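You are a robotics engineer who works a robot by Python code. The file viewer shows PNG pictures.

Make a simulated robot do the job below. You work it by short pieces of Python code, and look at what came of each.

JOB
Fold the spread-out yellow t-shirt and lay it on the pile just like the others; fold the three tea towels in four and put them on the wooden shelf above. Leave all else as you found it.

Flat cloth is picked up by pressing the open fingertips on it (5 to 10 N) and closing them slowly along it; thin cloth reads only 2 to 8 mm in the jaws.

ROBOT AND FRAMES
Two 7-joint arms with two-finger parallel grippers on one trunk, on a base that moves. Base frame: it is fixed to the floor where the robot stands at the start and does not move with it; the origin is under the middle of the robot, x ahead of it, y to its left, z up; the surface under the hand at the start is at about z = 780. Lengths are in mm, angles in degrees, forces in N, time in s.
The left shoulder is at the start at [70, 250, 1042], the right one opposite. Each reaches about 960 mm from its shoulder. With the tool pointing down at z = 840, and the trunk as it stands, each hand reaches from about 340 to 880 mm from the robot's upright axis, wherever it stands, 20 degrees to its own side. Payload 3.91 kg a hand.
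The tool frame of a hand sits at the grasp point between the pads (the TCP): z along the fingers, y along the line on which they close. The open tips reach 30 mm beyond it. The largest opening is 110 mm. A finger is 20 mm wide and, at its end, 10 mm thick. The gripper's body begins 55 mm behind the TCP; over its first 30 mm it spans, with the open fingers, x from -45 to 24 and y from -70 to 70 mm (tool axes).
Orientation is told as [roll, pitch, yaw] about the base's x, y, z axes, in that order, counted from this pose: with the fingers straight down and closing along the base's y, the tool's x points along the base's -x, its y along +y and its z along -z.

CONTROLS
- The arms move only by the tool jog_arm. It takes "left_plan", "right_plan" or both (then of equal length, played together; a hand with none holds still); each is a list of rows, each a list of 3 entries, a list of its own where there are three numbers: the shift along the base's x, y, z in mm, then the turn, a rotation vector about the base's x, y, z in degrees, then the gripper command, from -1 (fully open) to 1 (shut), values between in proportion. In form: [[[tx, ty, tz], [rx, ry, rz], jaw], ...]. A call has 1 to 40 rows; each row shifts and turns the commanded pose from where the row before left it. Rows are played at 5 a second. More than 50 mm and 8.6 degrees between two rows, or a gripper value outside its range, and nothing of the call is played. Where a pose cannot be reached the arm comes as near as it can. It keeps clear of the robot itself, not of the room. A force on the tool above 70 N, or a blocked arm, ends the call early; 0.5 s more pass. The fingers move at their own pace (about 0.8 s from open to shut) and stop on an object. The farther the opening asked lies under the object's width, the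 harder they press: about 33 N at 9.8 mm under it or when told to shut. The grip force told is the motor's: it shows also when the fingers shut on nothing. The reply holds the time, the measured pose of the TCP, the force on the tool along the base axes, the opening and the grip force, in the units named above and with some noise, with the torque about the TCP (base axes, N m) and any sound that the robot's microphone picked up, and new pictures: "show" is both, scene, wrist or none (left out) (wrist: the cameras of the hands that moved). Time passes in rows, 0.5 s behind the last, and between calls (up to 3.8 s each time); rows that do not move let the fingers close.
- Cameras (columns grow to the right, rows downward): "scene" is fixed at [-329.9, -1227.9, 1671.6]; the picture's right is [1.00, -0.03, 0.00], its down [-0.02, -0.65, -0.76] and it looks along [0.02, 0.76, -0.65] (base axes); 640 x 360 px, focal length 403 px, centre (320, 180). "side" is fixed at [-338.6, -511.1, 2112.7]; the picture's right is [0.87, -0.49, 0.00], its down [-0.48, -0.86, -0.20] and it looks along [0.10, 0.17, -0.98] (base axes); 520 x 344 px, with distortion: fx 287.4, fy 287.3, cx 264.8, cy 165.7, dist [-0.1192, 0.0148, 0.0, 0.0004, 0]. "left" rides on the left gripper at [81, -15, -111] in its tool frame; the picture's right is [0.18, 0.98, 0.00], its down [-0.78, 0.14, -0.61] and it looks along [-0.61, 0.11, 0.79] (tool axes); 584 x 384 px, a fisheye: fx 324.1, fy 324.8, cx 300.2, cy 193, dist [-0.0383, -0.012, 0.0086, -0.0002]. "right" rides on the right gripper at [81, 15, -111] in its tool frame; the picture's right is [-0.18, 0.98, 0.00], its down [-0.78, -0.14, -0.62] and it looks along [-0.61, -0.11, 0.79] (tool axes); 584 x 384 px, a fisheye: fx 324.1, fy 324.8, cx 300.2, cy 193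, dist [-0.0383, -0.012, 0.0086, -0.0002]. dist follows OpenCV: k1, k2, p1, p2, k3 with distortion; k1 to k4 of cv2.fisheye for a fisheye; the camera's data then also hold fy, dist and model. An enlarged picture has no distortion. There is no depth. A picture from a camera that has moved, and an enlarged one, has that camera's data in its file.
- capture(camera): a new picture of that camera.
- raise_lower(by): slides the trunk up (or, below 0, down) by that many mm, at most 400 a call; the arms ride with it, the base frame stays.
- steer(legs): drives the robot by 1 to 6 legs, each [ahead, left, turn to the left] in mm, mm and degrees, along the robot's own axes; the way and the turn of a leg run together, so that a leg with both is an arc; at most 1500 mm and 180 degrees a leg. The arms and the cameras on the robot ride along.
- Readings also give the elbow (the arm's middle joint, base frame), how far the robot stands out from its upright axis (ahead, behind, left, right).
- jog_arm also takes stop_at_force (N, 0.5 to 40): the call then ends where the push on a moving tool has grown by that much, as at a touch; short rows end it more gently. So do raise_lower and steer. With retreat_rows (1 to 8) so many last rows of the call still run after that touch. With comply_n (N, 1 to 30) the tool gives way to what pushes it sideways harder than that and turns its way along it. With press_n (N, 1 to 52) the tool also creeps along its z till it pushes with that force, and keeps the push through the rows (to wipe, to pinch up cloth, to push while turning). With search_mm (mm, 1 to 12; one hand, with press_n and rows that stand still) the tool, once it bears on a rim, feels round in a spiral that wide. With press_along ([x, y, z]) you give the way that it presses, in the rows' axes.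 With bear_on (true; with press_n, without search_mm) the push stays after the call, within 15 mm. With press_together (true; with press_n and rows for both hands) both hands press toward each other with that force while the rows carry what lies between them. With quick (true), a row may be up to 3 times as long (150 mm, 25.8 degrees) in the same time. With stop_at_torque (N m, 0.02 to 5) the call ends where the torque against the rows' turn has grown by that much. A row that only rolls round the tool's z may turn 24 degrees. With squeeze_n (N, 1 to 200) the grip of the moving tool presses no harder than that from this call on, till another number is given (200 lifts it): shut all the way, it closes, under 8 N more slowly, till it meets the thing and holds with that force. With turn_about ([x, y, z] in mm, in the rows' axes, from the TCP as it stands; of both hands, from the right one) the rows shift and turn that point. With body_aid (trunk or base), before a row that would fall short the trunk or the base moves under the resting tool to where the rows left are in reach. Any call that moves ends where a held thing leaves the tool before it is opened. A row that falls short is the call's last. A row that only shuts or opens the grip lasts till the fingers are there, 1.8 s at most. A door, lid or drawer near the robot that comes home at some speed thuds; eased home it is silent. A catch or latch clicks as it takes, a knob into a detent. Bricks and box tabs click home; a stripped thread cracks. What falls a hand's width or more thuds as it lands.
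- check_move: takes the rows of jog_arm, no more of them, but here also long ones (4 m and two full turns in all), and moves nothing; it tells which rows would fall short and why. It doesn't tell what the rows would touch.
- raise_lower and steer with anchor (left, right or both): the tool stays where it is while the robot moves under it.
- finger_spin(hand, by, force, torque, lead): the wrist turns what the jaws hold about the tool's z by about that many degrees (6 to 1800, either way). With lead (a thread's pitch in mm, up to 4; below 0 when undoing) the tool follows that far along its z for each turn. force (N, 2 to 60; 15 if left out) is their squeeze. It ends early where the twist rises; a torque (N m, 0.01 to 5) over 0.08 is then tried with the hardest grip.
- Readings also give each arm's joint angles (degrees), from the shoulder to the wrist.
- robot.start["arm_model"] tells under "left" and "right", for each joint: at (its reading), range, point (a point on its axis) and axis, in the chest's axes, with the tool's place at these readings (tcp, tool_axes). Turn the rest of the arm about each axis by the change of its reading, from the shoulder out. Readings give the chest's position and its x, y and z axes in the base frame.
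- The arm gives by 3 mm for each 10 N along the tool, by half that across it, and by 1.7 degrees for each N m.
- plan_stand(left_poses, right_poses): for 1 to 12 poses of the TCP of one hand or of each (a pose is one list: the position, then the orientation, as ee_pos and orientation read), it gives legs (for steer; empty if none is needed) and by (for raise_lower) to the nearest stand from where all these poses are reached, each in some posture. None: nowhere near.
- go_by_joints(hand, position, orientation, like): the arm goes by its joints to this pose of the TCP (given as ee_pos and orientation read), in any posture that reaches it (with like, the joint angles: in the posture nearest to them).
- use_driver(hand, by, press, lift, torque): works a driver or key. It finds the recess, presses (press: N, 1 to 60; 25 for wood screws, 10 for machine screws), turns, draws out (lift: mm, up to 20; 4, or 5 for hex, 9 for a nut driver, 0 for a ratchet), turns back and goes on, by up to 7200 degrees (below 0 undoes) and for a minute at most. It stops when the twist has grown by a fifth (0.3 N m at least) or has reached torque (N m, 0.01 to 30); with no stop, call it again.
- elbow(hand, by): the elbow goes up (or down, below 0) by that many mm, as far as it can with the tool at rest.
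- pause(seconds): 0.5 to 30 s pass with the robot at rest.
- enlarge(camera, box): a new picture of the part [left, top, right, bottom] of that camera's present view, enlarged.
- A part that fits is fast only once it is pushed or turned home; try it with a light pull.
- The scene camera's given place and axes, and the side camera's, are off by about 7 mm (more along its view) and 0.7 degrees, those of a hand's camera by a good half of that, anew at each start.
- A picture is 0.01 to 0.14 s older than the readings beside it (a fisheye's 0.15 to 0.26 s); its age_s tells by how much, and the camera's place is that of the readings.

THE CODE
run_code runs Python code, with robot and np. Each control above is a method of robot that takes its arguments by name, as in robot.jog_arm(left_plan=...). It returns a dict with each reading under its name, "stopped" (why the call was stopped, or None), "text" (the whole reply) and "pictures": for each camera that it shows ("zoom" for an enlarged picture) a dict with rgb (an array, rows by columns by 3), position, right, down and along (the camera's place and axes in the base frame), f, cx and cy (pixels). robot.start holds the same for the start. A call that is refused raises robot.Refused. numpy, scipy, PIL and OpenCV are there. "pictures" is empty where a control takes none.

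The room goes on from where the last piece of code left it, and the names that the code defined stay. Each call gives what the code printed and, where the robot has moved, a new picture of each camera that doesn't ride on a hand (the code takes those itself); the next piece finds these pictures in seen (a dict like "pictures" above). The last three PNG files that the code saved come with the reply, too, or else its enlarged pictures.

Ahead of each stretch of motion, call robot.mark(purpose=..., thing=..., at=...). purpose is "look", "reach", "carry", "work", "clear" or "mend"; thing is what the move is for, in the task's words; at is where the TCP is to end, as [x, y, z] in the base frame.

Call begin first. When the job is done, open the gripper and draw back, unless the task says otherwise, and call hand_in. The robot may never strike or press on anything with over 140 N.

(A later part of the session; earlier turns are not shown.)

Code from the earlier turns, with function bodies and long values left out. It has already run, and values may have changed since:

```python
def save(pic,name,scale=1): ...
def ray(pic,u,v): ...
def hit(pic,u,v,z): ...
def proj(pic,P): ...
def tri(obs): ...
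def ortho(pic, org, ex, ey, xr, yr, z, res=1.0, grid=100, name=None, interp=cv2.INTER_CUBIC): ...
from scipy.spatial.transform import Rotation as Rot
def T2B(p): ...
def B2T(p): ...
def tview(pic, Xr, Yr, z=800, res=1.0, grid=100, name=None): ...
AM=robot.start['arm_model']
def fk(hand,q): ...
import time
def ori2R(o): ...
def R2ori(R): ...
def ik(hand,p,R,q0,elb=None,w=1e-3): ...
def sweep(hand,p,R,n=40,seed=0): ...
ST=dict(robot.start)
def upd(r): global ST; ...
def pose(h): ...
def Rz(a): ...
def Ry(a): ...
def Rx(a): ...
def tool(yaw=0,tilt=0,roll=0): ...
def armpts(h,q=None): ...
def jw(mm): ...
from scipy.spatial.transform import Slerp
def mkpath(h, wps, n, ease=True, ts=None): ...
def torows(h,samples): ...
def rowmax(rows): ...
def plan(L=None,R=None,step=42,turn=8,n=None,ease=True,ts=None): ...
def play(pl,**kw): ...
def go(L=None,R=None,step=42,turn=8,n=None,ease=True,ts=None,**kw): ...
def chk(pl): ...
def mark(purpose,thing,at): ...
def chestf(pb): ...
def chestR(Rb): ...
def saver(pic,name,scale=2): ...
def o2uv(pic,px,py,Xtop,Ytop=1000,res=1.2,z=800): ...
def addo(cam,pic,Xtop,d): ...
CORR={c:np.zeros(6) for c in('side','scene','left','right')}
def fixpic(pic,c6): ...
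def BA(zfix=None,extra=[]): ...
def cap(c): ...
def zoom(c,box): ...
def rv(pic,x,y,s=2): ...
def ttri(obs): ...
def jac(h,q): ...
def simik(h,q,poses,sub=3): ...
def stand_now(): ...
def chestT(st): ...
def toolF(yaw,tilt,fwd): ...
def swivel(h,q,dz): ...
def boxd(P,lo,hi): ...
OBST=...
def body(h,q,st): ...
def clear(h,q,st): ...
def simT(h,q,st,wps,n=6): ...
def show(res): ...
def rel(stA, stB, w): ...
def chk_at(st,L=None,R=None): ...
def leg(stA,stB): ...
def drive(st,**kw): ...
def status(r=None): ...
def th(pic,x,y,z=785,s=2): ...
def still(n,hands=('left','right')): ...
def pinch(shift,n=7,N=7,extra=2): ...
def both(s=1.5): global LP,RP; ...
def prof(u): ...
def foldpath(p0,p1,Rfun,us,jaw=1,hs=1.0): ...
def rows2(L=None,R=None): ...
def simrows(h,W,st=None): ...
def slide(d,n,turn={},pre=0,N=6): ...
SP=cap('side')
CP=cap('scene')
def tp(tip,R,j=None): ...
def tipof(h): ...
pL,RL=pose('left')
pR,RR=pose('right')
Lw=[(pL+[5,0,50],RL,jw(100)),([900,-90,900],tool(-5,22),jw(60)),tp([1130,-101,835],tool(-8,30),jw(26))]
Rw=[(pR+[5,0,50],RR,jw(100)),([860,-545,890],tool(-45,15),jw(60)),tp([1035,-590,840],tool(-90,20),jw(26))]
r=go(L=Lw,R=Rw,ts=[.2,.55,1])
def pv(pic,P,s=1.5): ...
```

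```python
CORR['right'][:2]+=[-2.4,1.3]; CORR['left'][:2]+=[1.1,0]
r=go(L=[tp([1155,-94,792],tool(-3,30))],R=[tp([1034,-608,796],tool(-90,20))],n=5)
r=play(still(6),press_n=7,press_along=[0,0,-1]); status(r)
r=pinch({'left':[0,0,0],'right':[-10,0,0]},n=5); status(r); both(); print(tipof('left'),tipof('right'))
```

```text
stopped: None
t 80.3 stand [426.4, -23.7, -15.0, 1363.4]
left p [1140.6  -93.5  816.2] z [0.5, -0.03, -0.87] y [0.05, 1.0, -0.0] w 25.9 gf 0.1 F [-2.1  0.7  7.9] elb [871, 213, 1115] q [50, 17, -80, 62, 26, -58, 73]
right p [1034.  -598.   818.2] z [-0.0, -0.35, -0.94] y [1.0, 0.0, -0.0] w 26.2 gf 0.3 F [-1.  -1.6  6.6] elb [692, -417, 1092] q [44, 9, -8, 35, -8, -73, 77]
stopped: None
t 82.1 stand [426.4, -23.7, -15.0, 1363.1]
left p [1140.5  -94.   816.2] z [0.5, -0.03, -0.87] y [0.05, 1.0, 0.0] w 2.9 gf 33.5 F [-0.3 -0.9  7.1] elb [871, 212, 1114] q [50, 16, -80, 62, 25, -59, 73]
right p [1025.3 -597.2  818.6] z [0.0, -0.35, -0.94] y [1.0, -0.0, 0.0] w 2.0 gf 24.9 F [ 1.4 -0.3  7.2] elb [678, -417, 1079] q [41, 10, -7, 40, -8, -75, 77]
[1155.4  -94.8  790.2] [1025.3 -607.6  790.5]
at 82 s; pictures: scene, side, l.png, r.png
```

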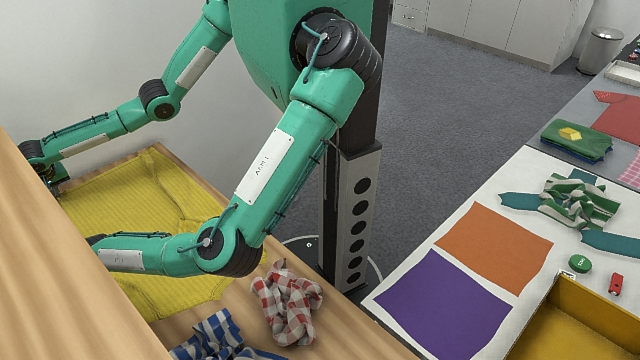

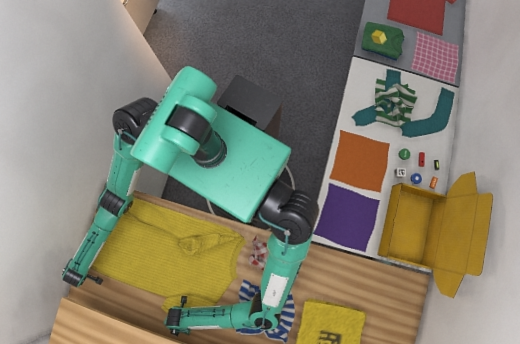

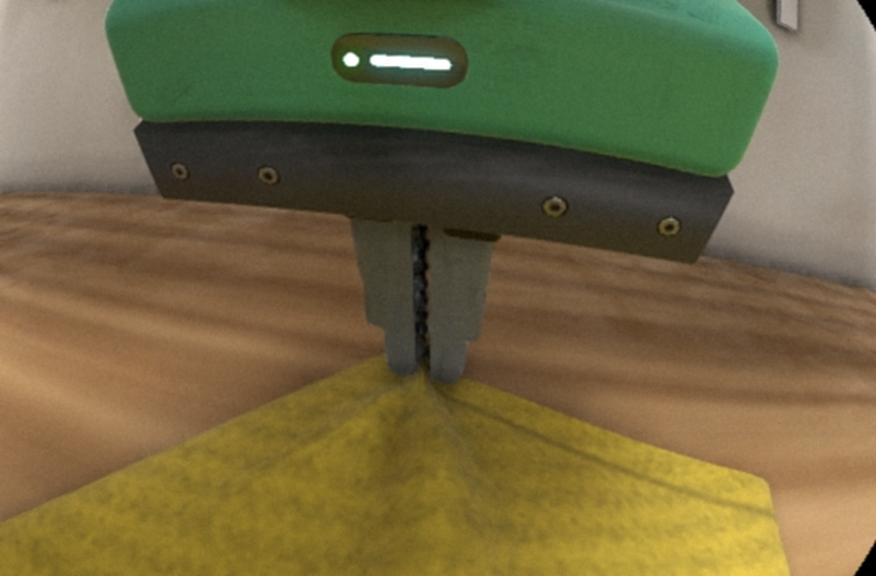

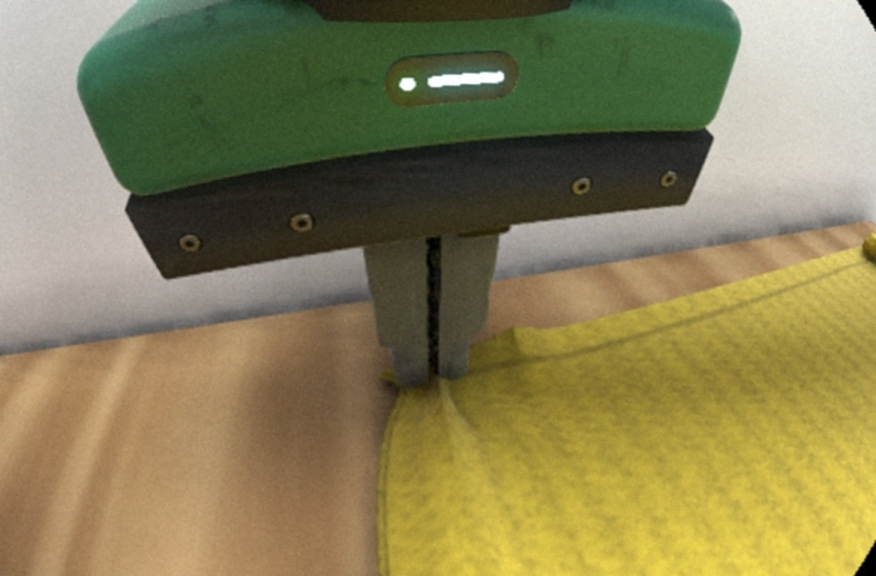

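```python
def foldtip(t0,t1,Rfun,us,hs=1.0): return [tp(p,R,j) for p,R,j in foldpath(t0,t1,Rfun,us,hs=hs)]
us=np.linspace(0,1,23)[1:]
FL=foldtip([1155,-95,790],[737,-100,812],lambda u:tool(-3,30+12*u),us,hs=0.92)
FR=foldtip([1025,-607,791],[862,-594,802],lambda u:toolF(-90,20,35*u),us,hs=1.0)
simrows('left',FL); simrows('right',FR); pl=rows2(FL,FR); print(rowmax(pl['left_plan']),chk(pl))
mark('work','yellow t-shirt',FL[-1][0])
r=play(pl); status(r); both()
SP=cap('side'); tview(SP,(600,1300),(-700,400),z=788,res=1.0,name='s.png')
```

```text
left minclear {'shelf': 48} maxerr 0.0 qend [29, 15, -105, 108, -14, -104, 113] maxJ6 106
right minclear {'wall': 49, 'table': 46} maxerr 0.0 qend [-4, 14, 8, 94, 6, -54, 77] maxJ6 82
(np.float64(31.608534745920046), np.float64(0.554545386449059)) every row is in reach
stopped: None
t 87.8 stand [426.4, -23.7, -15.0, 1363.1]
left p [717.  -97.5 830.5] z [0.67, -0.03, -0.75] y [0.06, 1.0, 0.0] w 2.8 gf 33.6 F [-0.7 -1.1 -0.2] elb [757, 237, 1018] q [29, 16, -105, 108, -14, -103, 112]
right p [ 844.  -585.   821.8] z [0.54, -0.34, -0.77] y [0.82, 0.01, 0.57] w 1.6 gf 24.2 F [0.6 0.4 0.5] elb [399, -376, 974] q [-4, 13, 9, 94, 6, -54, 76]
at 91 s; pictures: scene, side, l.png, r.png, s.png
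```

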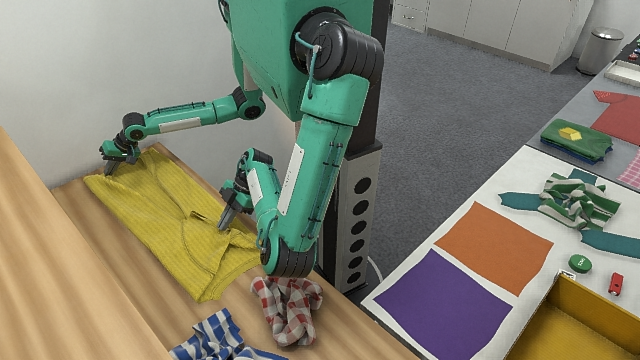

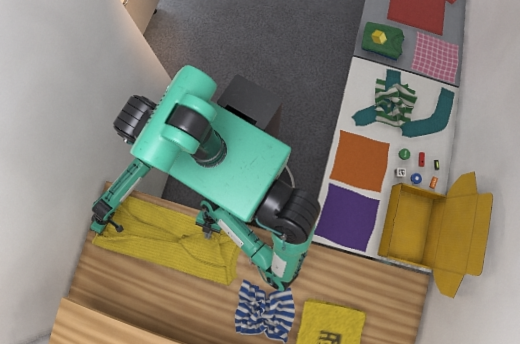

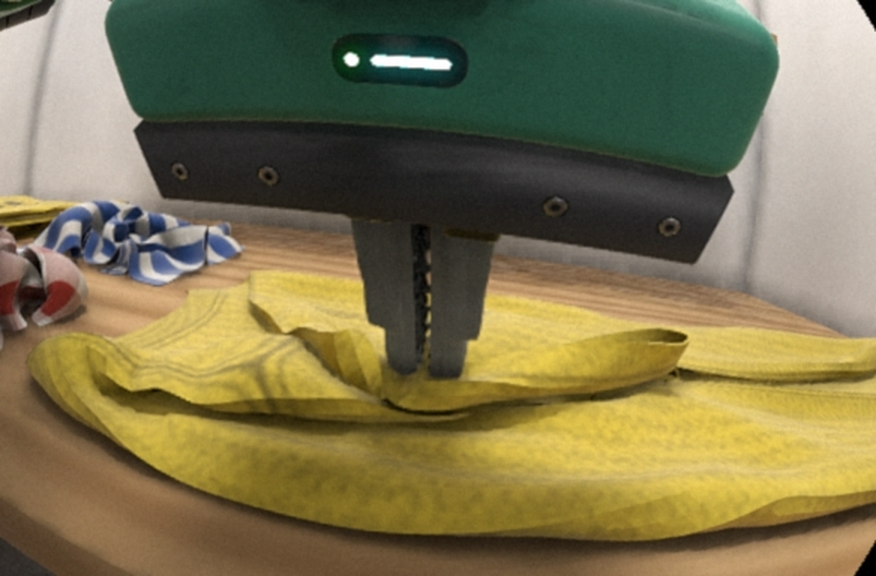

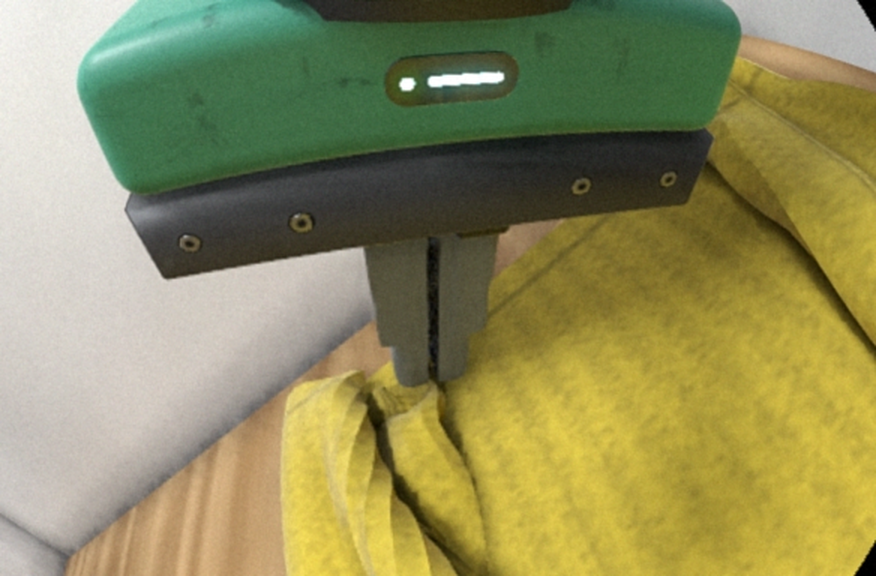

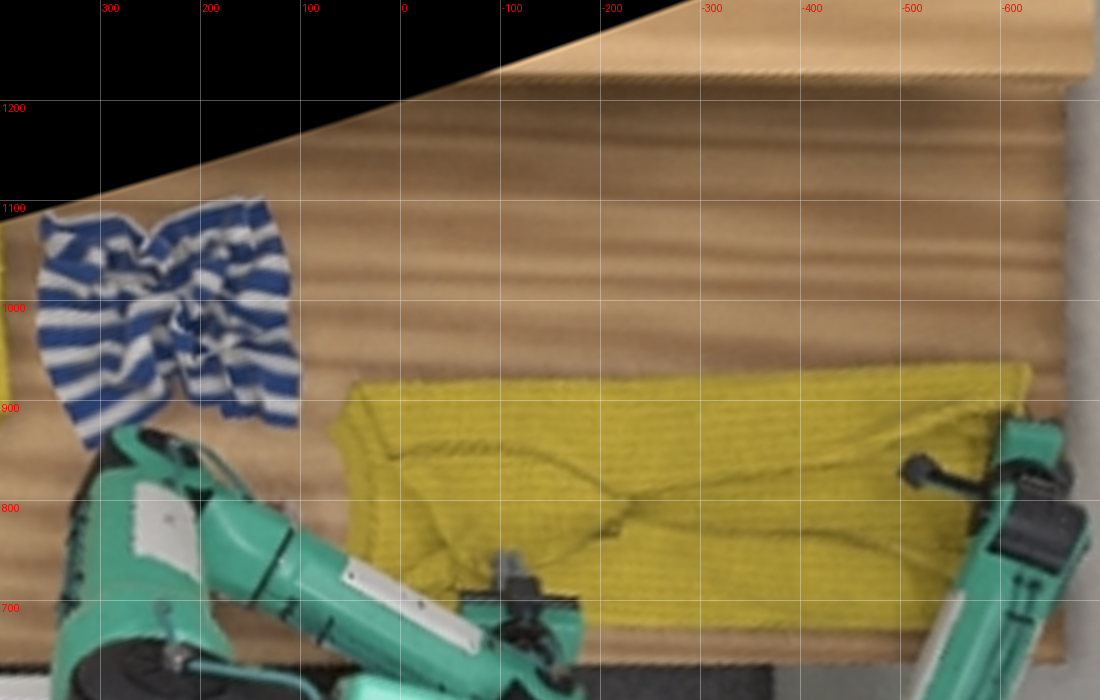

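```python
mark('mend','yellow t-shirt',[750,-100,834])
W=[tp([820,-100,895],tool(-3,40)),tp([925,-100,950],tool(-3,38)),tp([990,-100,915],tool(-3,36)),tp([930,-100,940],tool(-3,38)),tp([830,-100,880],tool(-3,40)),tp([772,-100,814],tool(-3,40))]
simrows('left',W)
r=go(L=W,step=32); status(r)
SP=cap('side'); tview(SP,(600,1000),(-700,200),z=790,res=0.8,name='s.png')
CP=cap('scene'); tview(CP,(600,1000),(-700,200),z=790,res=0.8,name='c.png')
```

```text
left minclear {} maxerr 0.0 qend [31, 17, -101, 108, -10, -100, 109] maxJ6 105
stopped: None
t 97.4 stand [426.4, -23.7, -15.0, 1362.7]
left p [ 753.1 -100.   836.5] z [0.64, -0.03, -0.77] y [0.05, 1.0, 0.0] w 2.8 gf 32.8 F [-1.2 -0.7 -0.5] elb [774, 246, 1030] q [31, 18, -101, 108, -10, -100, 110]
right p [ 844.2 -584.8  821.4] z [0.54, -0.34, -0.77] y [0.82, 0.01, 0.57] w 1.6 gf 23.8 F [0.6 0.6 0.6] elb [399, -376, 974] q [-4, 13, 9, 94, 6, -54, 76]
at 98 s; pictures: scene, side, s.png, c.png
```

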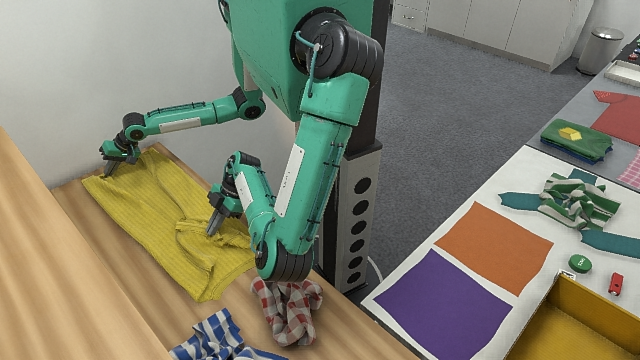

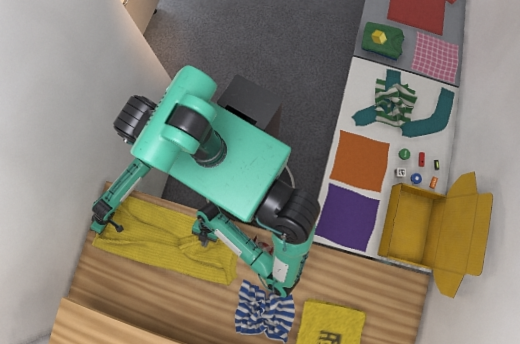

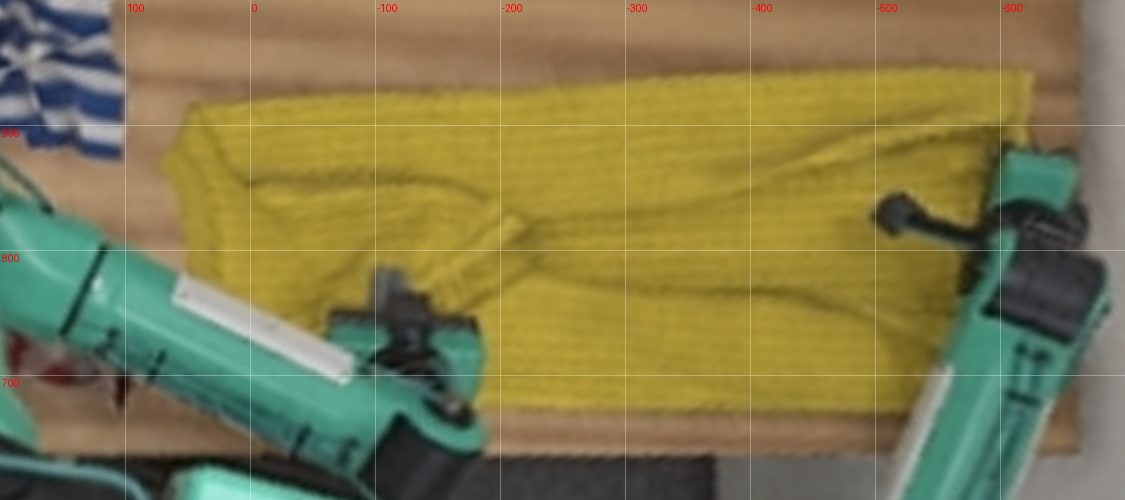

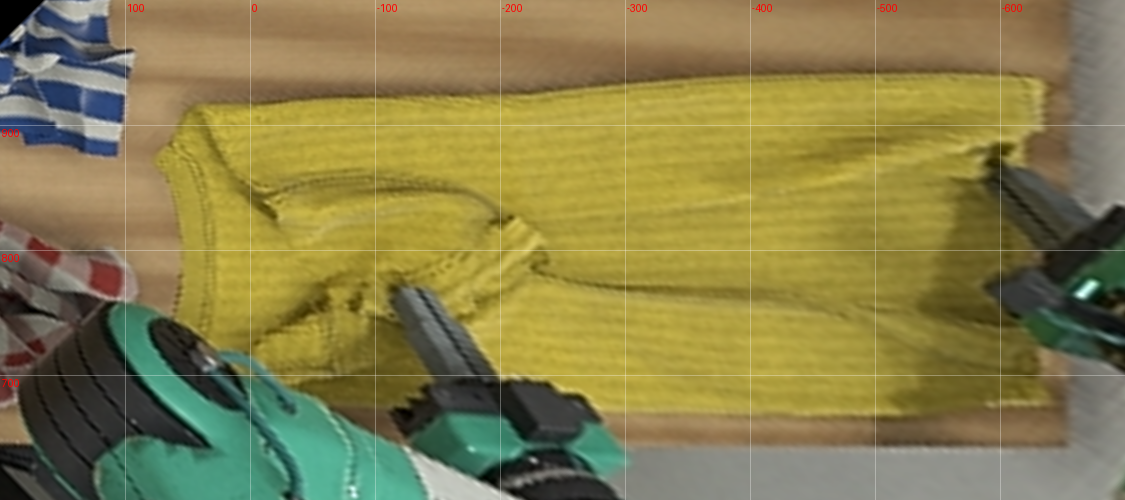

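```python
def summ(res): return dict(err=int(max(r['err'] for r in res)),cl={k:int(min(r['cl'][k] for r in res)) for k in OBST if min(r['cl'][k] for r in res)<40},J6=int(max(abs(r['q'][5]) for r in res)),J4=int(min(r['q'][3] for r in res)),J2=int(min(r['q'][1] for r in res)))
us=np.linspace(0,1,9)
def RLh(u): return toolF(-90,np.interp(u,[0,.5,1],[30,30,30]),np.interp(u,[0,.3,.7,1],[0,20,20,10]))
def RRh(u): return toolF(-90,np.interp(u,[0,.5,1],[20,10,10]),np.interp(u,[0,.3,.7,1],[0,25,25,20]))
HL=foldtip([905,-620,790],[890,65,810],RLh,us,hs=0.9); HR=foldtip([720,-620,790],[712,65,810],RRh,us,hs=0.9)
t=time.time()
for st in[(380,-120,-25,1362),(380,-150,-20,1300),(360,-150,-30,1300),(380,-180,-15,1362),(380,-180,-25,1330),(350,-200,-15,1280)]:
    a=simT('left',ST['left_joint angles'],st,HL,n=3); b=simT('right',ST['right_joint angles'],st,HR,n=3)
    print(st,'L',summ(a),'R',summ(b))
print(time.time()-t)
```

```text
(380, -120, -25, 1362) L {'err': 649, 'cl': {'table': -52}, 'J6': 69, 'J4': 12, 'J2': -15} R {'err': 43, 'cl': {'wall': -45}, 'J6': 111, 'J4': 77, 'J2': -19}
(380, -150, -20, 1300) L {'err': 0, 'cl': {'table': 21}, 'J6': 53, 'J4': 32, 'J2': -17} R {'err': 94, 'cl': {'wall': -45, 'table': 13}, 'J6': 111, 'J4': 93, 'J2': -18}
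(360, -150, -30, 1300) L {'err': 0, 'cl': {'table': 25}, 'J6': 54, 'J4': 47, 'J2': -1} R {'err': 152, 'cl': {'wall': -58, 'table': 38}, 'J6': 111, 'J4': 97, 'J2': -18}
(380, -180, -15, 1362) L {'err': 136, 'cl': {}, 'J6': 85, 'J4': 56, 'J2': -17} R {'err': 79, 'cl': {'wall': -45}, 'J6': 111, 'J4': 78, 'J2': -19}
(380, -180, -25, 1330) L {'err': 0, 'cl': {}, 'J6': 50, 'J4': 46, 'J2': -5} R {'err': 160, 'cl': {'wall': -58}, 'J6': 111, 'J4': 97, 'J2': -18}
(350, -200, -15, 1280) L {'err': 0, 'cl': {'table': 9}, 'J6': 49, 'J4': 37, 'J2': -15} R {'err': 125, 'cl': {'wall': -58, 'table': 11}, 'J6': 110, 'J4': 85, 'J2': -17}
1.4622278213500977
at 98 s; pictures: none, as the robot has not moved
```

```python
def RLh(u): return toolF(-90,30,np.interp(u,[0,.3,.7,1],[0,15,15,0]))
def RRh(u): return toolF(-90,np.interp(u,[0,.5,1],[20,0,0]),np.interp(u,[0,.3,.7,1],[0,25,25,10]))
def halfpaths(RRh,RLh):
    Y=[-620,-520,-420,-335,-225,-130,-30,65]; H=[0,115,215,285,285,205,115,20]; U=np.linspace(0,1,8); U[3]=U[4]=.5
    return [tp([905-15*u,y,790+h],RLh(u)) for y,h,u in zip(Y,H,U)],[tp([720-8*u,y,790+h],RRh(u)) for y,h,u in zip(Y,H,U)]
HL,HR=halfpaths(RRh,RLh)
for S2 in[(390,-130,-20,1330)]:
    S3=(S2[0],S2[1]+110,S2[2],S2[3])
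    for h,W in(('left',HL),('right',HR)):
        pre=(W[0][0]+[0,60,90],W[0][1])
        q=simT(h,ST[h+'_joint angles'],stand_now(),[rel(S2,stand_now(),pre)])[-1]['q']
        a=simT(h,q,S2,W[:4]); show(a); b=simT(h,a[-1]['q'],S3,W[4:]); show(b); print()
```

```text
p [905, -605, 816] q [54, -17, -80, 34, 65, -44, -23] elb [786, -152, 1111] {} ERR 129
  p [900, -505, 931] q [60, 3, -84, 74, 52, -56, 2] elb [870, -42, 1132] {} 
  p [894, -405, 1030] q [66, 18, -83, 102, 47, -67, 11] elb [911, 56, 1172] {} 
  p [891, -320, 1100] q [70, 30, -79, 117, 54, -73, 12] elb [922, 135, 1209] {} 
  p [891, -210, 1100] q [70, 30, -79, 117, 54, -73, 12] elb [922, 245, 1209] {} 
  p [888, -115, 1020] q [61, 44, -83, 124, 47, -63, 9] elb [881, 349, 1185] {} 
  p [889, -15, 931] q [53, 58, -87, 121, 52, -46, -3] elb [828, 435, 1191] {} 
  p [890, 80, 836] q [48, 64, -93, 109, 69, -31, -25] elb [796, 472, 1201] {} 

  p [720, -610, 818] q [-1, 10, -5, 104, -9, -97, 74] elb [364, -461, 937] {'wall': 35} 
  p [713, -513, 933] q [-4, 4, -8, 127, -9, -108, 76] elb [357, -410, 931] {} 
  p [706, -416, 1032] q [-5, -14, -14, 140, -21, -111, 70] elb [391, -290, 943] {} ERR 13
  p [703, -335, 1102] q [-8, -14, -28, 140, -19, -111, 82] elb [374, -279, 946] {} ERR 72
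  p [703, -225, 1102] q [-8, -14, -28, 140, -19, -111, 82] elb [374, -169, 946] {} ERR 72
  p [702, -130, 1022] q [-14, -16, -43, 137, -29, -108, 89] elb [339, -136, 958] {} ERR 58
  p [704, -30, 934] q [-19, -18, -49, 118, -33, -99, 101] elb [316, -110, 973] {} 
  p [707, 65, 840] q [-13, -20, -54, 95, -28, -93, 117] elb [354, -113, 967] {}
at 98 s; pictures: none, as the robot has not moved
```

```python
def simseq(h,q,seq):
    # seq: list of (stand,pos,R); interpolates stands and poses; returns per-step q, stand
    out=[]; st0,p0,R0_=seq[0]
    for st1_,p1,R1_ in seq[1:]:
        a0=np.array(st0,float); a1=np.array(st1_,float); p0=np.array(p0,float); p1=np.array(p1,float)
        m=max(2,int(np.linalg.norm(p1-p0)/40),int(np.linalg.norm((a1-a0)*[1,1,8,1])/40),int(np.degrees(np.linalg.norm(Rot.from_matrix(R1_@R0_.T).as_rotvec()))/7))
        sl=Slerp([0,1],Rot.from_matrix([R0_,R1_]))
        for s in np.linspace(0,1,m+1)[1:]:
            st=a0+(a1-a0)*s; A,c=chestT(st)
            o=simik(h,q,[(A.T@(p0+(p1-p0)*s-c),A.T@sl(s).as_matrix())],sub=2)[0]; q=o[0]; out.append((q,st,o[2],s==1))
        st0,p0,R0_=st1_,p1,R1_
    return out
def metrics(h,out):
    rg=np.array(AM[h]['range']); cl={k:1e9 for k in OBST}; cl['chest']=1e9; jm=np.full(7,1e9); err=0; keys=[]
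    for q,st,e,key in out:
        P,r=body(h,q,st)
        for k,v in OBST.items(): cl[k]=min(cl[k],(boxd(P,*v)-r).min())
        A,c=chestT(st); Q=(P[4:]-c)@A
        cl['chest']=min(cl['chest'],(boxd(Q,[-70,-160,-250],[135,160,140])-r[4:]).min(),(boxd(Q,[-200,-65,-1300],[-65,65,100])-r[4:]).min())
        jm=np.minimum(jm,np.minimum(q-rg[:,0],rg[:,1]-q)); err=max(err,e)
        if key: keys.append((P,r))
    return dict(cl=cl,jm=jm,err=err,keys=keys,q=out[-1][0])
def armarm(a,b): return min((np.linalg.norm(P[:,None]-Q[None],axis=2)-r[:,None]-s[None]).min() for (P,r),(Q,s) in zip(a['keys'],b['keys']))
def rep(m): return dict(err=round(m['err'],1),cl={k:int(v) for k,v in m['cl'].items() if v<50},jm=np.round(m['jm']).astype(int).tolist())
def halfseq(x):
    S2=(x[0],x[1],x[2],x[3]); S3=(x[4],x[5],x[6],x[3]); now=stand_now()
    Y=[-620,-520,-420,-290,-290,-150,-40,65]; H=[0,115,205,280,280,205,115,20]; U=[0,.15,.3,.5,.5,.7,.85,1]; Ss=[S2]*4+[S3]*4
    seqs={}
    for h,X0,X1,Rf_ in(('left',905,890,lambda u:toolF(-90,np.interp(u,[0,.5,1],[x[9],25,30]),np.interp(u,[0,.4,.6,1],[0,x[8],x[8],0]))),('right',720,712,lambda u:toolF(-90,np.interp(u,[0,.5,1],[20,x[10],10]),np.interp(u,[0,.4,.6,1],[0,x[7],x[7],0])))):
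        W=[(s,)+tp([X0+(X1-X0)*u,y,790+hh],Rf_(u))[:2] for y,hh,u,s in zip(Y,H,U,Ss)]
        pre=(W[0][1]+[0,80,100],W[0][2]); pr=rel(S2,now,pre)
        seqs[h]=[(now,)+pose(h),(now,pr[0],pr[1])],[(S2,)+pre]+W
    return seqs
def evalhalf(x,verbose=False):
    sq=halfseq(x); M={}
    for h in sq:
        q=simseq(h,ST[h+'_joint angles'],sq[h][0])[-1][0]; M[h]=metrics(h,simseq(h,q,sq[h][1]))
    aa=armarm(M['left'],M['right']); c=max(0,30-aa)
    for m in M.values():
        c+=m['err']+sum(max(0,(25 if k=='table' else 35)-v) for k,v in m['cl'].items())+2*np.maximum(0,10-m['jm']).sum()+max(0,30-m['jm'][3])*0.2
    if verbose: print(np.round(x).tolist(),round(c,1),'aa',int(aa)); [print('  ',h,rep(m)) for h,m in M.items()]
    return c
x0=np.array([390,-140,-30,1362,300,0,-15,20,15,32,10.]); t=time.time(); best=evalhalf(x0,True); print(time.time()-t)
rng=np.random.default_rng(1); sg=np.array([25,20,5,25,30,25,6,7,7,4,8]); xb=x0
while time.time()-t<100:
    x=xb+sg*rng.normal(size=11)*(rng.random(11)<0.4); x[5]=min(x[5],35); x[9]=min(x[9],38); x[3]=min(x[3],1480)
    c=evalhalf(x)
    if c<best: best,xb=c,x
evalhalf(xb,True)
```

```text
[390.0, -140.0, -30.0, 1362.0, 300.0, 0.0, -15.0, 20.0, 15.0, 32.0, 10.0] 168.1 aa 38
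   left {'err': np.float64(1.6), 'cl': {}, 'jm': [64, 16, 11, 15, 54, 66, 121]}
   right {'err': np.float64(52.4), 'cl': {'wall': 35, 'chest': -45}, 'jm': [55, 3, 94, 13, 128, 3, 43]}
0.18764138221740723
[278.0, -189.0, -44.0, 1384.0, 298.0, 35.0, -24.0, 44.0, -23.0, 25.0, 1.0] 70.2 aa 35
   left {'err': np.float64(0.4), 'cl': {'shelf': 49, 'wall': 45}, 'jm': [85, 38, 33, 40, 44, 54, 134]}
   right {'err': np.float64(2.1), 'cl': {'wall': 35, 'chest': -17}, 'jm': [63, 4, 82, 11, 138, 16, 40]}
at 98 s; pictures: none, as the robot has not moved
```

```python
status()
for x in ([300,-180,-40,1380,300,20,-20,35,0,28,5],[310,-170,-38,1380,310,10,-20,35,-5,30,5]):
    x=np.array(x,float); sq=halfseq(x); print(x)
    Ms={}
    for h in sq:
        o0=simseq(h,ST[h+'_joint angles'],sq[h][0]); print(h,'pre',rep(metrics(h,o0)))
        o1=simseq(h,o0[-1][0],sq[h][1][:5]); Ms[h]=metrics(h,o1); print(h,'first',rep(Ms[h]),np.round(o1[-1][0]))
        o2=simseq(h,o1[-1][0],sq[h][1][4:6]); print(h,'step',rep(metrics(h,o2)),np.round(o2[-1][0]))
        for dz in ([0,120,200] if h=='right' else [0]):
            q=swivel(h,o2[-1][0],dz) if dz else o2[-1][0]
            o3=simseq(h,q,sq[h][1][5:]); print(h,'second',dz,rep(metrics(h,o3)),np.round(o3[-1][0]))
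    print('aa',armarm(Ms['left'],Ms['right']))
```

```text
t 97.4 stand [426.4, -23.7, -15.0, 1362.7]
left p [ 753.1 -100.   836.5] z [0.64, -0.03, -0.77] y [0.05, 1.0, 0.0] w 2.8 gf 32.8 F [-1.2 -0.7 -0.5] elb [774, 246, 1030] q [31, 18, -101, 108, -10, -100, 110]
right p [ 844.2 -584.8  821.4] z [0.54, -0.34, -0.77] y [0.82, 0.01, 0.57] w 1.6 gf 23.8 F [0.6 0.6 0.6] elb [399, -376, 974] q [-4, 13, 9, 94, 6, -54, 76]
[ 300. -180.  -40. 1380.  300.   20.  -20.   35.    0.   28.    5.]
left pre {'err': np.float64(0.6), 'cl': {'shelf': -40}, 'jm': [92, 44, 30, 34, 80, 22, 68]}
left first {'err': np.float64(0.7), 'cl': {}, 'jm': [63, 33, 19, 25, 64, 73, 149]} [ 107.   68. -128.  119.   85.  -42.   -1.]
left step {'err': np.float64(0.1), 'cl': {}, 'jm': [65, 34, 21, 30, 62, 70, 165]} [  94.   11. -113.   78.  102.  -45.   -7.]
left second 0 {'err': np.float64(0.0), 'cl': {}, 'jm': [77, 40, 21, 48, 62, 74, 127]} [  69.   48. -122.   88.  102.  -18.  -45.]
right pre {'err': np.float64(0.0), 'cl': {'chest': -15}, 'jm': [63, 6, 119, 43, 137, 14, 96]}
right first {'err': np.float64(0.0), 'cl': {'wall': 35, 'chest': -16}, 'jm': [67, 3, 91, 28, 139, 16, 76]} [  2. -20. -56. 116. -23. -99.  96.]
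right step {'err': np.float64(0.0), 'cl': {'chest': -11}, 'jm': [69, 6, 97, 9, 144, 11, 78]} [   4.   -1.  -14.  135.   -2. -104.   85.]
right second 0 {'err': np.float64(0.9), 'cl': {'chest': -23}, 'jm': [63, 4, 88, 12, 136, 12, 42]} [  15.  -19.  -59.   70.   -5. -100.  130.]
right second 120 {'err': np.float64(0.9), 'cl': {'chest': -23}, 'jm': [63, 4, 88, 12, 136, 12, 42]} [  15.  -19.  -59.   70.   -5. -100.  130.]
right second 200 {'err': np.float64(0.9), 'cl': {'chest': -23}, 'jm': [63, 4, 88, 12, 136, 12, 42]} [  15.  -19.  -59.   70.   -5. -100.  130.]
aa 36.50917592681654
[ 310. -170.  -38. 1380.  310.   10.  -20.   35.   -5.   30.    5.]
left pre {'err': np.float64(0.9), 'cl': {'shelf': -36}, 'jm': [92, 44, 28, 35, 79, 22, 68]}
left first {'err': np.float64(1.0), 'cl': {}, 'jm': [65, 29, 21, 29, 62, 73, 146]} [ 105.   63. -126.  115.   94.  -42.   -5.]
left step {'err': np.float64(0.1), 'cl': {}, 'jm': [68, 35, 23, 34, 56, 69, 161]} [  93.   12. -112.   78.  108.  -46.  -11.]
left second 0 {'err': np.float64(0.0), 'cl': {}, 'jm': [77, 41, 21, 47, 60, 73, 128]} [  70.   49. -123.   90.  101.  -16.  -44.]
right pre {'err': np.float64(0.0), 'cl': {'chest': -11}, 'jm': [63, 9, 121, 43, 138, 13, 96]}
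right first {'err': np.float64(0.0), 'cl': {'wall': 35, 'chest': -15}, 'jm': [65, 4, 94, 25, 140, 16, 78]} [  0. -19. -53. 119. -24. -99.  94.]
right step {'err': np.float64(0.0), 'cl': {'chest': -8}, 'jm': [67, 7, 100, 8, 143, 11, 81]} [   2.   -4.  -15.  136.   -4. -104.   83.]
right second 0 {'err': np.float64(0.9), 'cl': {'chest': -25}, 'jm': [61, 3, 88, 11, 133, 12, 42]} [  13.  -20.  -59.   70.   -7. -100.  130.]
right second 120 {'err': np.float64(0.9), 'cl': {'chest': -25}, 'jm': [56, 3, 88, 11, 131, 14, 42]} [  13.  -20.  -59.   70.   -7. -100.  130.]
right second 200 {'err': np.float64(0.9), 'cl': {'chest': -25}, 'jm': [56, 3, 88, 11, 131, 14, 42]} [  13.  -20.  -59.   70.   -7. -100.  130.]
aa 37.36518014339342
at 98 s; pictures: none, as the robot has not moved
```

```python
def swang(h,q):
    t,a,P=fk(h,q); d=P[5]-P[1]; d/=np.linalg.norm(d); e=P[3]-P[1]; e-=d*(e@d); dn=np.array([0,0,-1.]); dn-=d*(dn@d); dn/=np.linalg.norm(dn)
    out=np.cross(d,dn)*(1 if h=='left' else -1)
    return np.degrees(np.arctan2(e@out,e@dn))
def swivel_to(h,q,ang):
    q=np.array(q,float); t0,a0,_=fk(h,q)
    for it in range(300):
        c=swang(h,q)
        if abs(c-ang)<1: break
        n=np.linalg.svd(jac(h,q)[3])[2][-1]; s=swang(h,q+n*.5)-c
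        q=simik(h,q+n*np.sign(s*(ang-c))*1.2,[(t0,a0)],sub=1)[-1][0]
    return q
print(swang('right',ST['right_joint angles']),swang('left',ST['left_joint angles']))
x=np.array([310,-170,-38,1380,310,10,-20,35,-5,30,5.]); sq=halfseq(x)
h='right'; o0=simseq(h,ST[h+'_joint angles'],sq[h][0]); q0=o0[-1][0]; print('pre swivel',swang(h,q0),fk(h,q0)[2][3])
for ang in(15,30,40):
    q=swivel_to(h,q0,ang); o1=simseq(h,q,sq[h][1]); print(ang,fk(h,q)[2][3],rep(metrics(h,o1)),[int(swang(h,o[0])) for o in o1 if o[3]],[int(clear(h,o[0],o[1])['wall']) for o in o1 if o[3]])
```

```text
19.526851847580122 47.96901666454876
pre swivel -6.517120132792068 [ 180.  -143.8 -368.8]
15 [ 230.7 -219.3 -363.4] {'err': np.float64(0.2), 'cl': {'wall': 35, 'chest': -23}, 'jm': [67, 4, 86, 8, 141, 11, 40]} [18, 11, 4, 0, 8, -1, -9, 5] [35, 100, 149, 194, 274, 353, 355, 355]
30 [ 272.2 -264.  -342.5] {'err': np.float64(0.4), 'cl': {'wall': 12, 'chest': -14}, 'jm': [77, 6, 79, 8, 153, 7, 34]} [33, 26, 20, 14, 25, 14, 6, 14] [12, 30, 69, 141, 174, 268, 355, 355]
40 [ 303.6 -290.1 -319.3] {'err': np.float64(0.1), 'cl': {'wall': -23, 'chest': -16}, 'jm': [83, 6, 78, 8, 147, 7, 36]} [44, 37, 31, 24, 38, 26, 17, 11] [-20, -16, 16, 90, 107, 215, 312, 355]
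at 98 s; pictures: none, as the robot has not moved
```

```python
S2=(310,-165,-38,stand_now()[3]); now=stand_now()
pL,RL=pose('left'); pR,RR=pose('right')
Lp=rel(S2,now,([810,-380,950],toolF(-90,25,0),jw(36))); Rp=rel(S2,now,([700,-520,930],toolF(-90,20,0),jw(36)))
Lw=[(pL,RL,jw(36)),(pL+[-8,0,45],RL,jw(36)),Lp]; Rw=[(pR,RR,jw(36)),(pR+[-15,8,45],RR,jw(36)),Rp]
print(Lp[0],Rp[0]); a=simrows('left',Lw); b=simrows('right',Rw)
mark('clear','yellow t-shirt',Lp[0])
r=go(L=Lw[:1],R=Rw[:1],n=2)
r=go(L=Lw[1:],R=Rw[1:],ts=[.22,1]); status(r); print(swang('right',ST['right_joint angles']))
CP=cap('scene'); tview(CP,(600,1000),(-700,200),z=790,res=0.8,name='c.png')
```

```text
[970.7 -26.2 950. ] [ 924.1 -198.1  930. ]
left minclear {} maxerr 0.0 qend [74, 45, -109, 110, 55, -44, 28] maxJ6 106
right minclear {'table': 43} maxerr 0.0 qend [14, -12, -29, 95, -24, -108, 74] maxJ6 107
stopped: None
t 105.3 stand [426.4, -23.7, -15.0, 1363.2]
left p [970.8 -26.8 949.9] z [0.17, -0.39, -0.91] y [0.92, 0.39, 0.0] w 35.6 gf 0.0 F [ 0.3 -0.3  0.1] elb [897, 386, 1268] q [72, 45, -106, 111, 54, -45, 27]
right p [ 922.5 -198.   923. ] z [0.12, -0.32, -0.94] y [0.92, 0.39, -0.01] w 36.3 gf 0.0 F [0.1 0.1 0.6] elb [559, -244, 987] q [15, -9, -31, 94, -21, -109, 77]
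0.03844793412165205
at 105 s; pictures: scene, side, c.png
```

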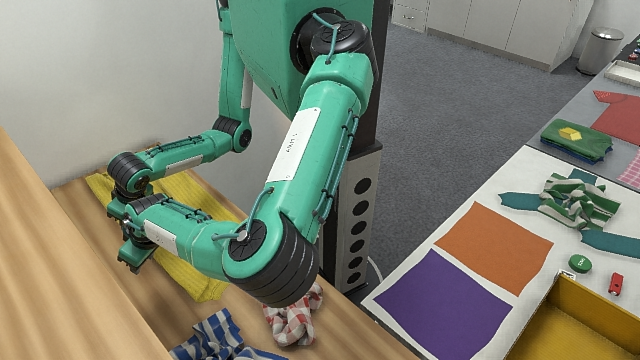

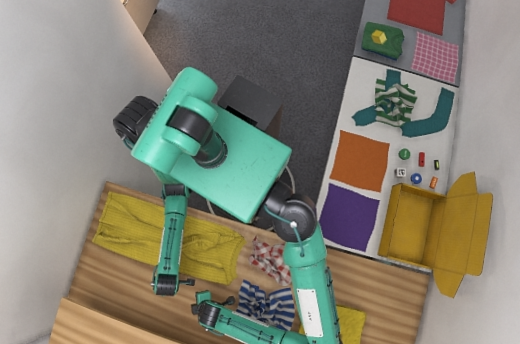

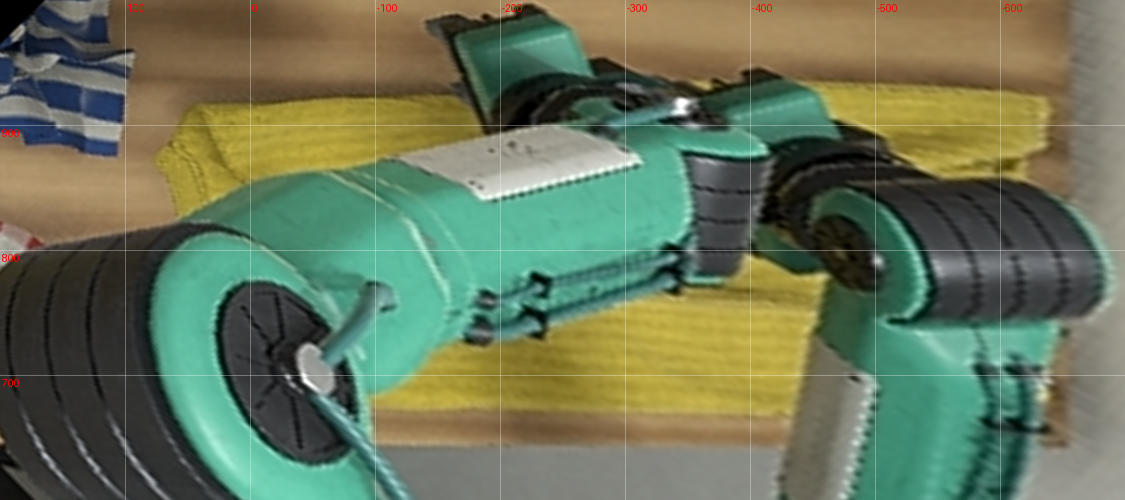

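```python
status()
x=np.array([S2[0],S2[1],S2[2],stand_now()[3],310,10,-20,35,-5,30,5.]); S2=tuple(x[:4]); sq=halfseq(x)
for h in('left','right'):
    o=simseq(h,ST[h+'_joint angles'],[(S2,)+rel(stand_now(),S2,pose(h))]+sq[h][1][1:5]); print(h,rep(metrics(h,o)),[int(swang(h,k[0])) for k in o if k[3]])
    print(' drive',[{k:int(v) for k,v in clear(h,ST[h+'_joint angles'],np.array(stand_now())+(np.array(S2)-stand_now())*s).items() if v<70} for s in(0,.25,.5,.75,1)])
print(chk_at(S2,L=[w[1:] for w in sq['left'][1][1:5]],R=[w[1:] for w in sq['right'][1][1:5]]))
print(leg(stand_now(),S2))
```

```text
t 105.3 stand [426.4, -23.7, -15.0, 1363.2]
left p [970.8 -26.8 949.9] z [0.17, -0.39, -0.91] y [0.92, 0.39, 0.0] w 35.6 gf 0.0 F [ 0.3 -0.3  0.1] elb [897, 386, 1268] q [72, 45, -106, 111, 54, -45, 27]
right p [ 922.5 -198.   923. ] z [0.12, -0.32, -0.94] y [0.92, 0.39, -0.01] w 36.3 gf 0.0 F [0.1 0.1 0.6] elb [559, -244, 987] q [15, -9, -31, 94, -21, -109, 77]
left {'err': np.float64(0.6), 'cl': {}, 'jm': [79, 30, 40, 28, 73, 64, 148]} [91, 101, 101, 99]
 drive [{'shelf': 63}, {}, {}, {}, {}]
right {'err': np.float64(0.0), 'cl': {'wall': 35, 'chest': -16}, 'jm': [67, 3, 94, 23, 140, 13, 79]} [4, -2, -9, -10]
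 drive [{}, {}, {}, {}, {}]
every row is in reach
[-41.42365659650033, -179.63620569546845, -23.0]
at 105 s; pictures: scene, side
```

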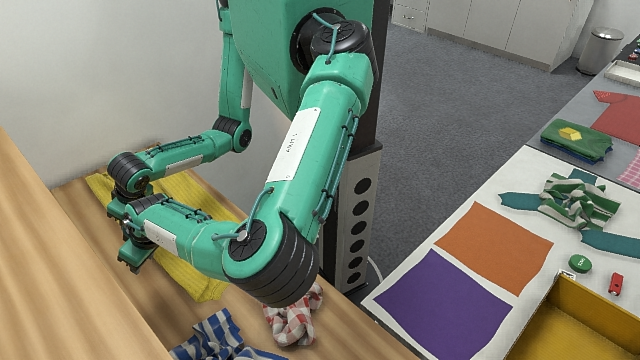

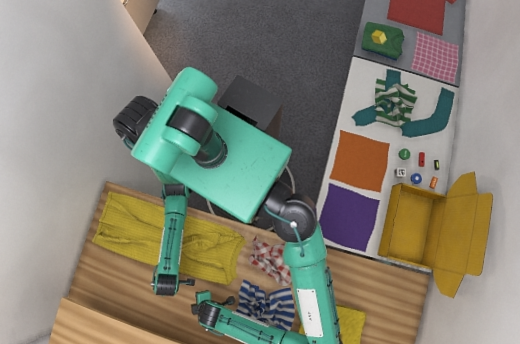

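```python
mark('reach','yellow t-shirt',[705,-605,818])
r=drive(S2); status(r)
Lw=[tp([915,-590,845],toolF(-90,28,0),jw(34))]; Rw=[tp([705,-590,845],toolF(-90,20,0),jw(34))]
simrows('left',Lw); simrows('right',Rw)
if not r['stopped']:
    r=go(L=Lw,R=Rw); status(r); both()
    tview(LP,(600,1000),(-700,-400),z=786,res=0.5,grid=50,name='c.png')
```

```text
stopped: None
t 108.1 stand [309.7, -171.6, -37.7, 1363.1]
left p [ 811.6 -382.4  949.4] z [0.0, -0.42, -0.91] y [1.0, 0.0, 0.0] w 35.6 gf 0.2 F [ 0.6 -0.6 -0.4] elb [906, 24, 1271] q [73, 45, -107, 111, 54, -45, 27]
right p [ 700.3 -522.1  923.2] z [-0.01, -0.34, -0.94] y [1.0, -0.0, -0.01] w 36.3 gf 0.1 F [ 0.4 -0.2  0.1] elb [347, -438, 988] q [16, -7, -33, 94, -18, -110, 80]
left minclear {} maxerr 0.0 qend [68, 17, -103, 58, 85, -35, -9] maxJ6 35
right minclear {} maxerr 0.0 qend [17, -4, -30, 86, -15, -100, 79] maxJ6 99
stopped: None
t 110.2 stand [309.9, -171.5, -37.7, 1363.6]
left p [ 915.3 -576.2  871.8] z [0.0, -0.47, -0.88] y [1.0, -0.0, 0.0] w 35.6 gf 0.2 F [ 0.9 -0.4  0. ] elb [858, -158, 1208] q [67, 17, -101, 58, 83, -36, -9]
right p [ 704.  -580.4  873.5] z [-0.0, -0.34, -0.94] y [1.0, -0.0, 0.0] w 33.3 gf 0.2 F [ 0.  -0.3  0.3] elb [339, -464, 988] q [17, -4, -29, 87, -15, -100, 79]
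at 110 s; pictures: scene, side, l.png, r.png, c.png
```

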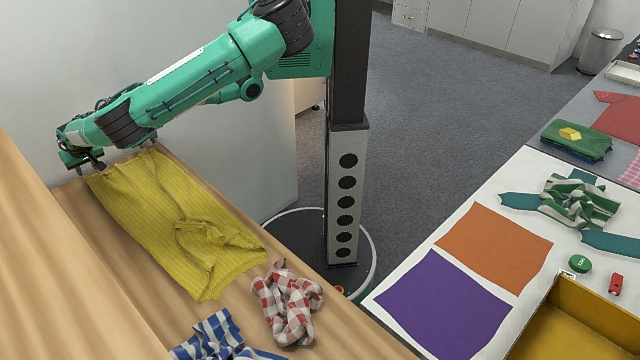

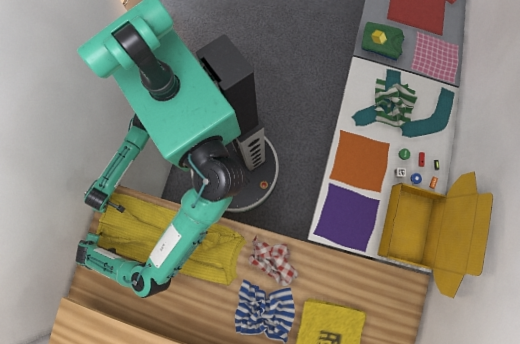

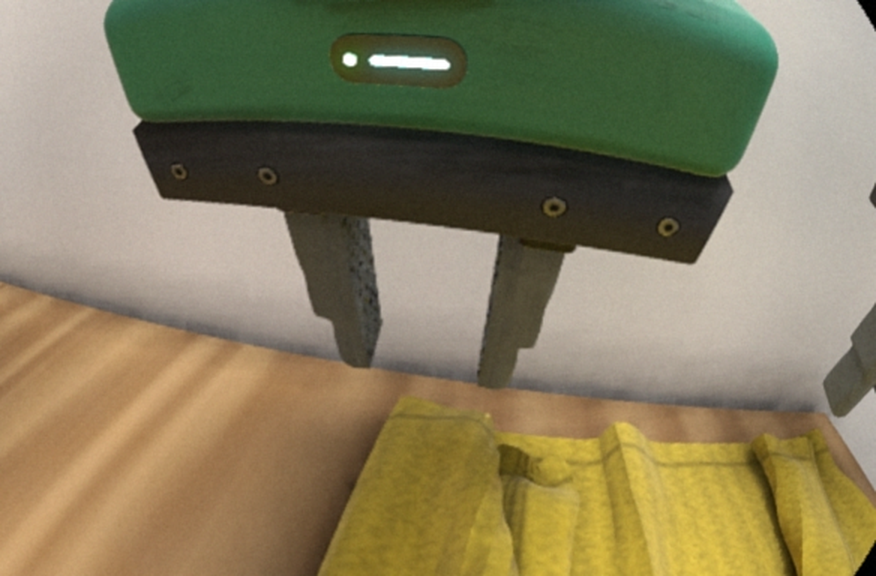

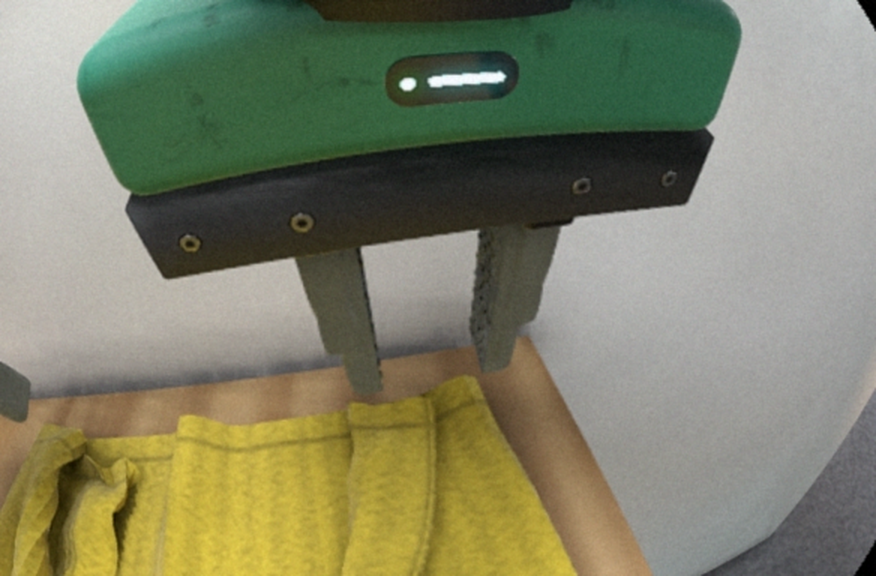

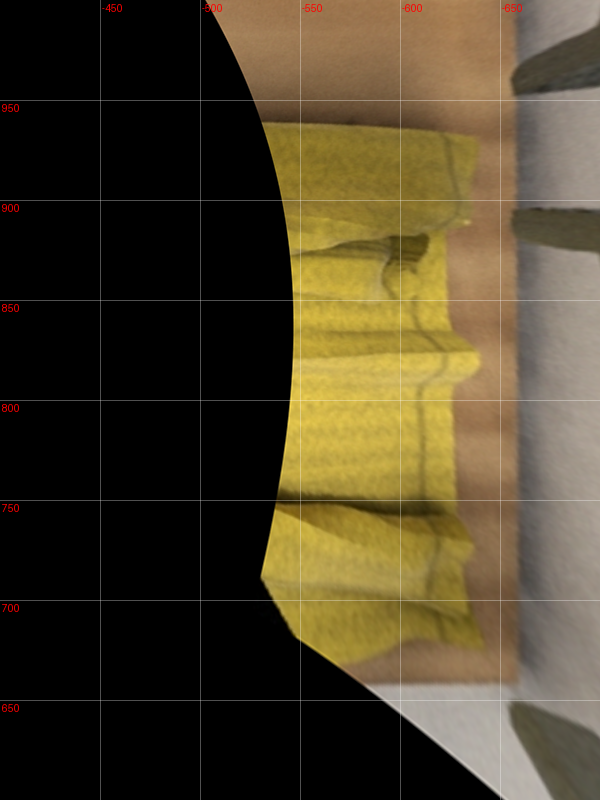

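```python
r=go(L=[tp([906,-616,798],toolF(-90,28,0))],R=[tp([705,-616,799],toolF(-90,20,0))],n=5)
r=play(still(7),press_n=7,press_along=[0,0,-1]); status(r)
r=pinch({'left':[-9,0,0],'right':[9,0,0]},n=6); status(r); both(); print(tipof('left'),tipof('right'))
```

```text
stopped: None
t 114.2 stand [309.9, -171.5, -37.7, 1363.3]
left p [ 905.5 -601.9  818.7] z [-0.0, -0.47, -0.88] y [1.0, 0.0, -0.0] w 33.5 gf 0.1 F [-0.2  1.1  7.4] elb [816, -200, 1170] q [61, 8, -98, 43, 89, -34, -19]
right p [ 705.3 -605.3  822.4] z [0.0, -0.35, -0.94] y [1.0, 0.0, 0.0] w 33.2 gf 0.1 F [-0.1 -1.1  6.5] elb [338, -472, 989] q [18, -3, -28, 78, -14, -91, 79]
stopped: None
t 116.1 stand [309.9, -171.5, -37.7, 1363.3]
left p [ 897.8 -601.4  818.5] z [0.01, -0.48, -0.88] y [1.0, 0.01, 0.0] w 2.6 gf 28.3 F [ 2.5 -0.1  7.2] elb [820, -196, 1171] q [62, 9, -100, 45, 86, -33, -16]
right p [ 713.8 -605.7  822. ] z [-0.0, -0.35, -0.94] y [1.0, 0.0, -0.0] w 2.2 gf 25.3 F [-1.6  0.5  7.9] elb [347, -473, 992] q [19, -4, -28, 76, -14, -91, 79]
[ 897.9 -615.8  792.1] [ 713.7 -616.2  793.9]
at 116 s; pictures: scene, side, l.png, r.png
```

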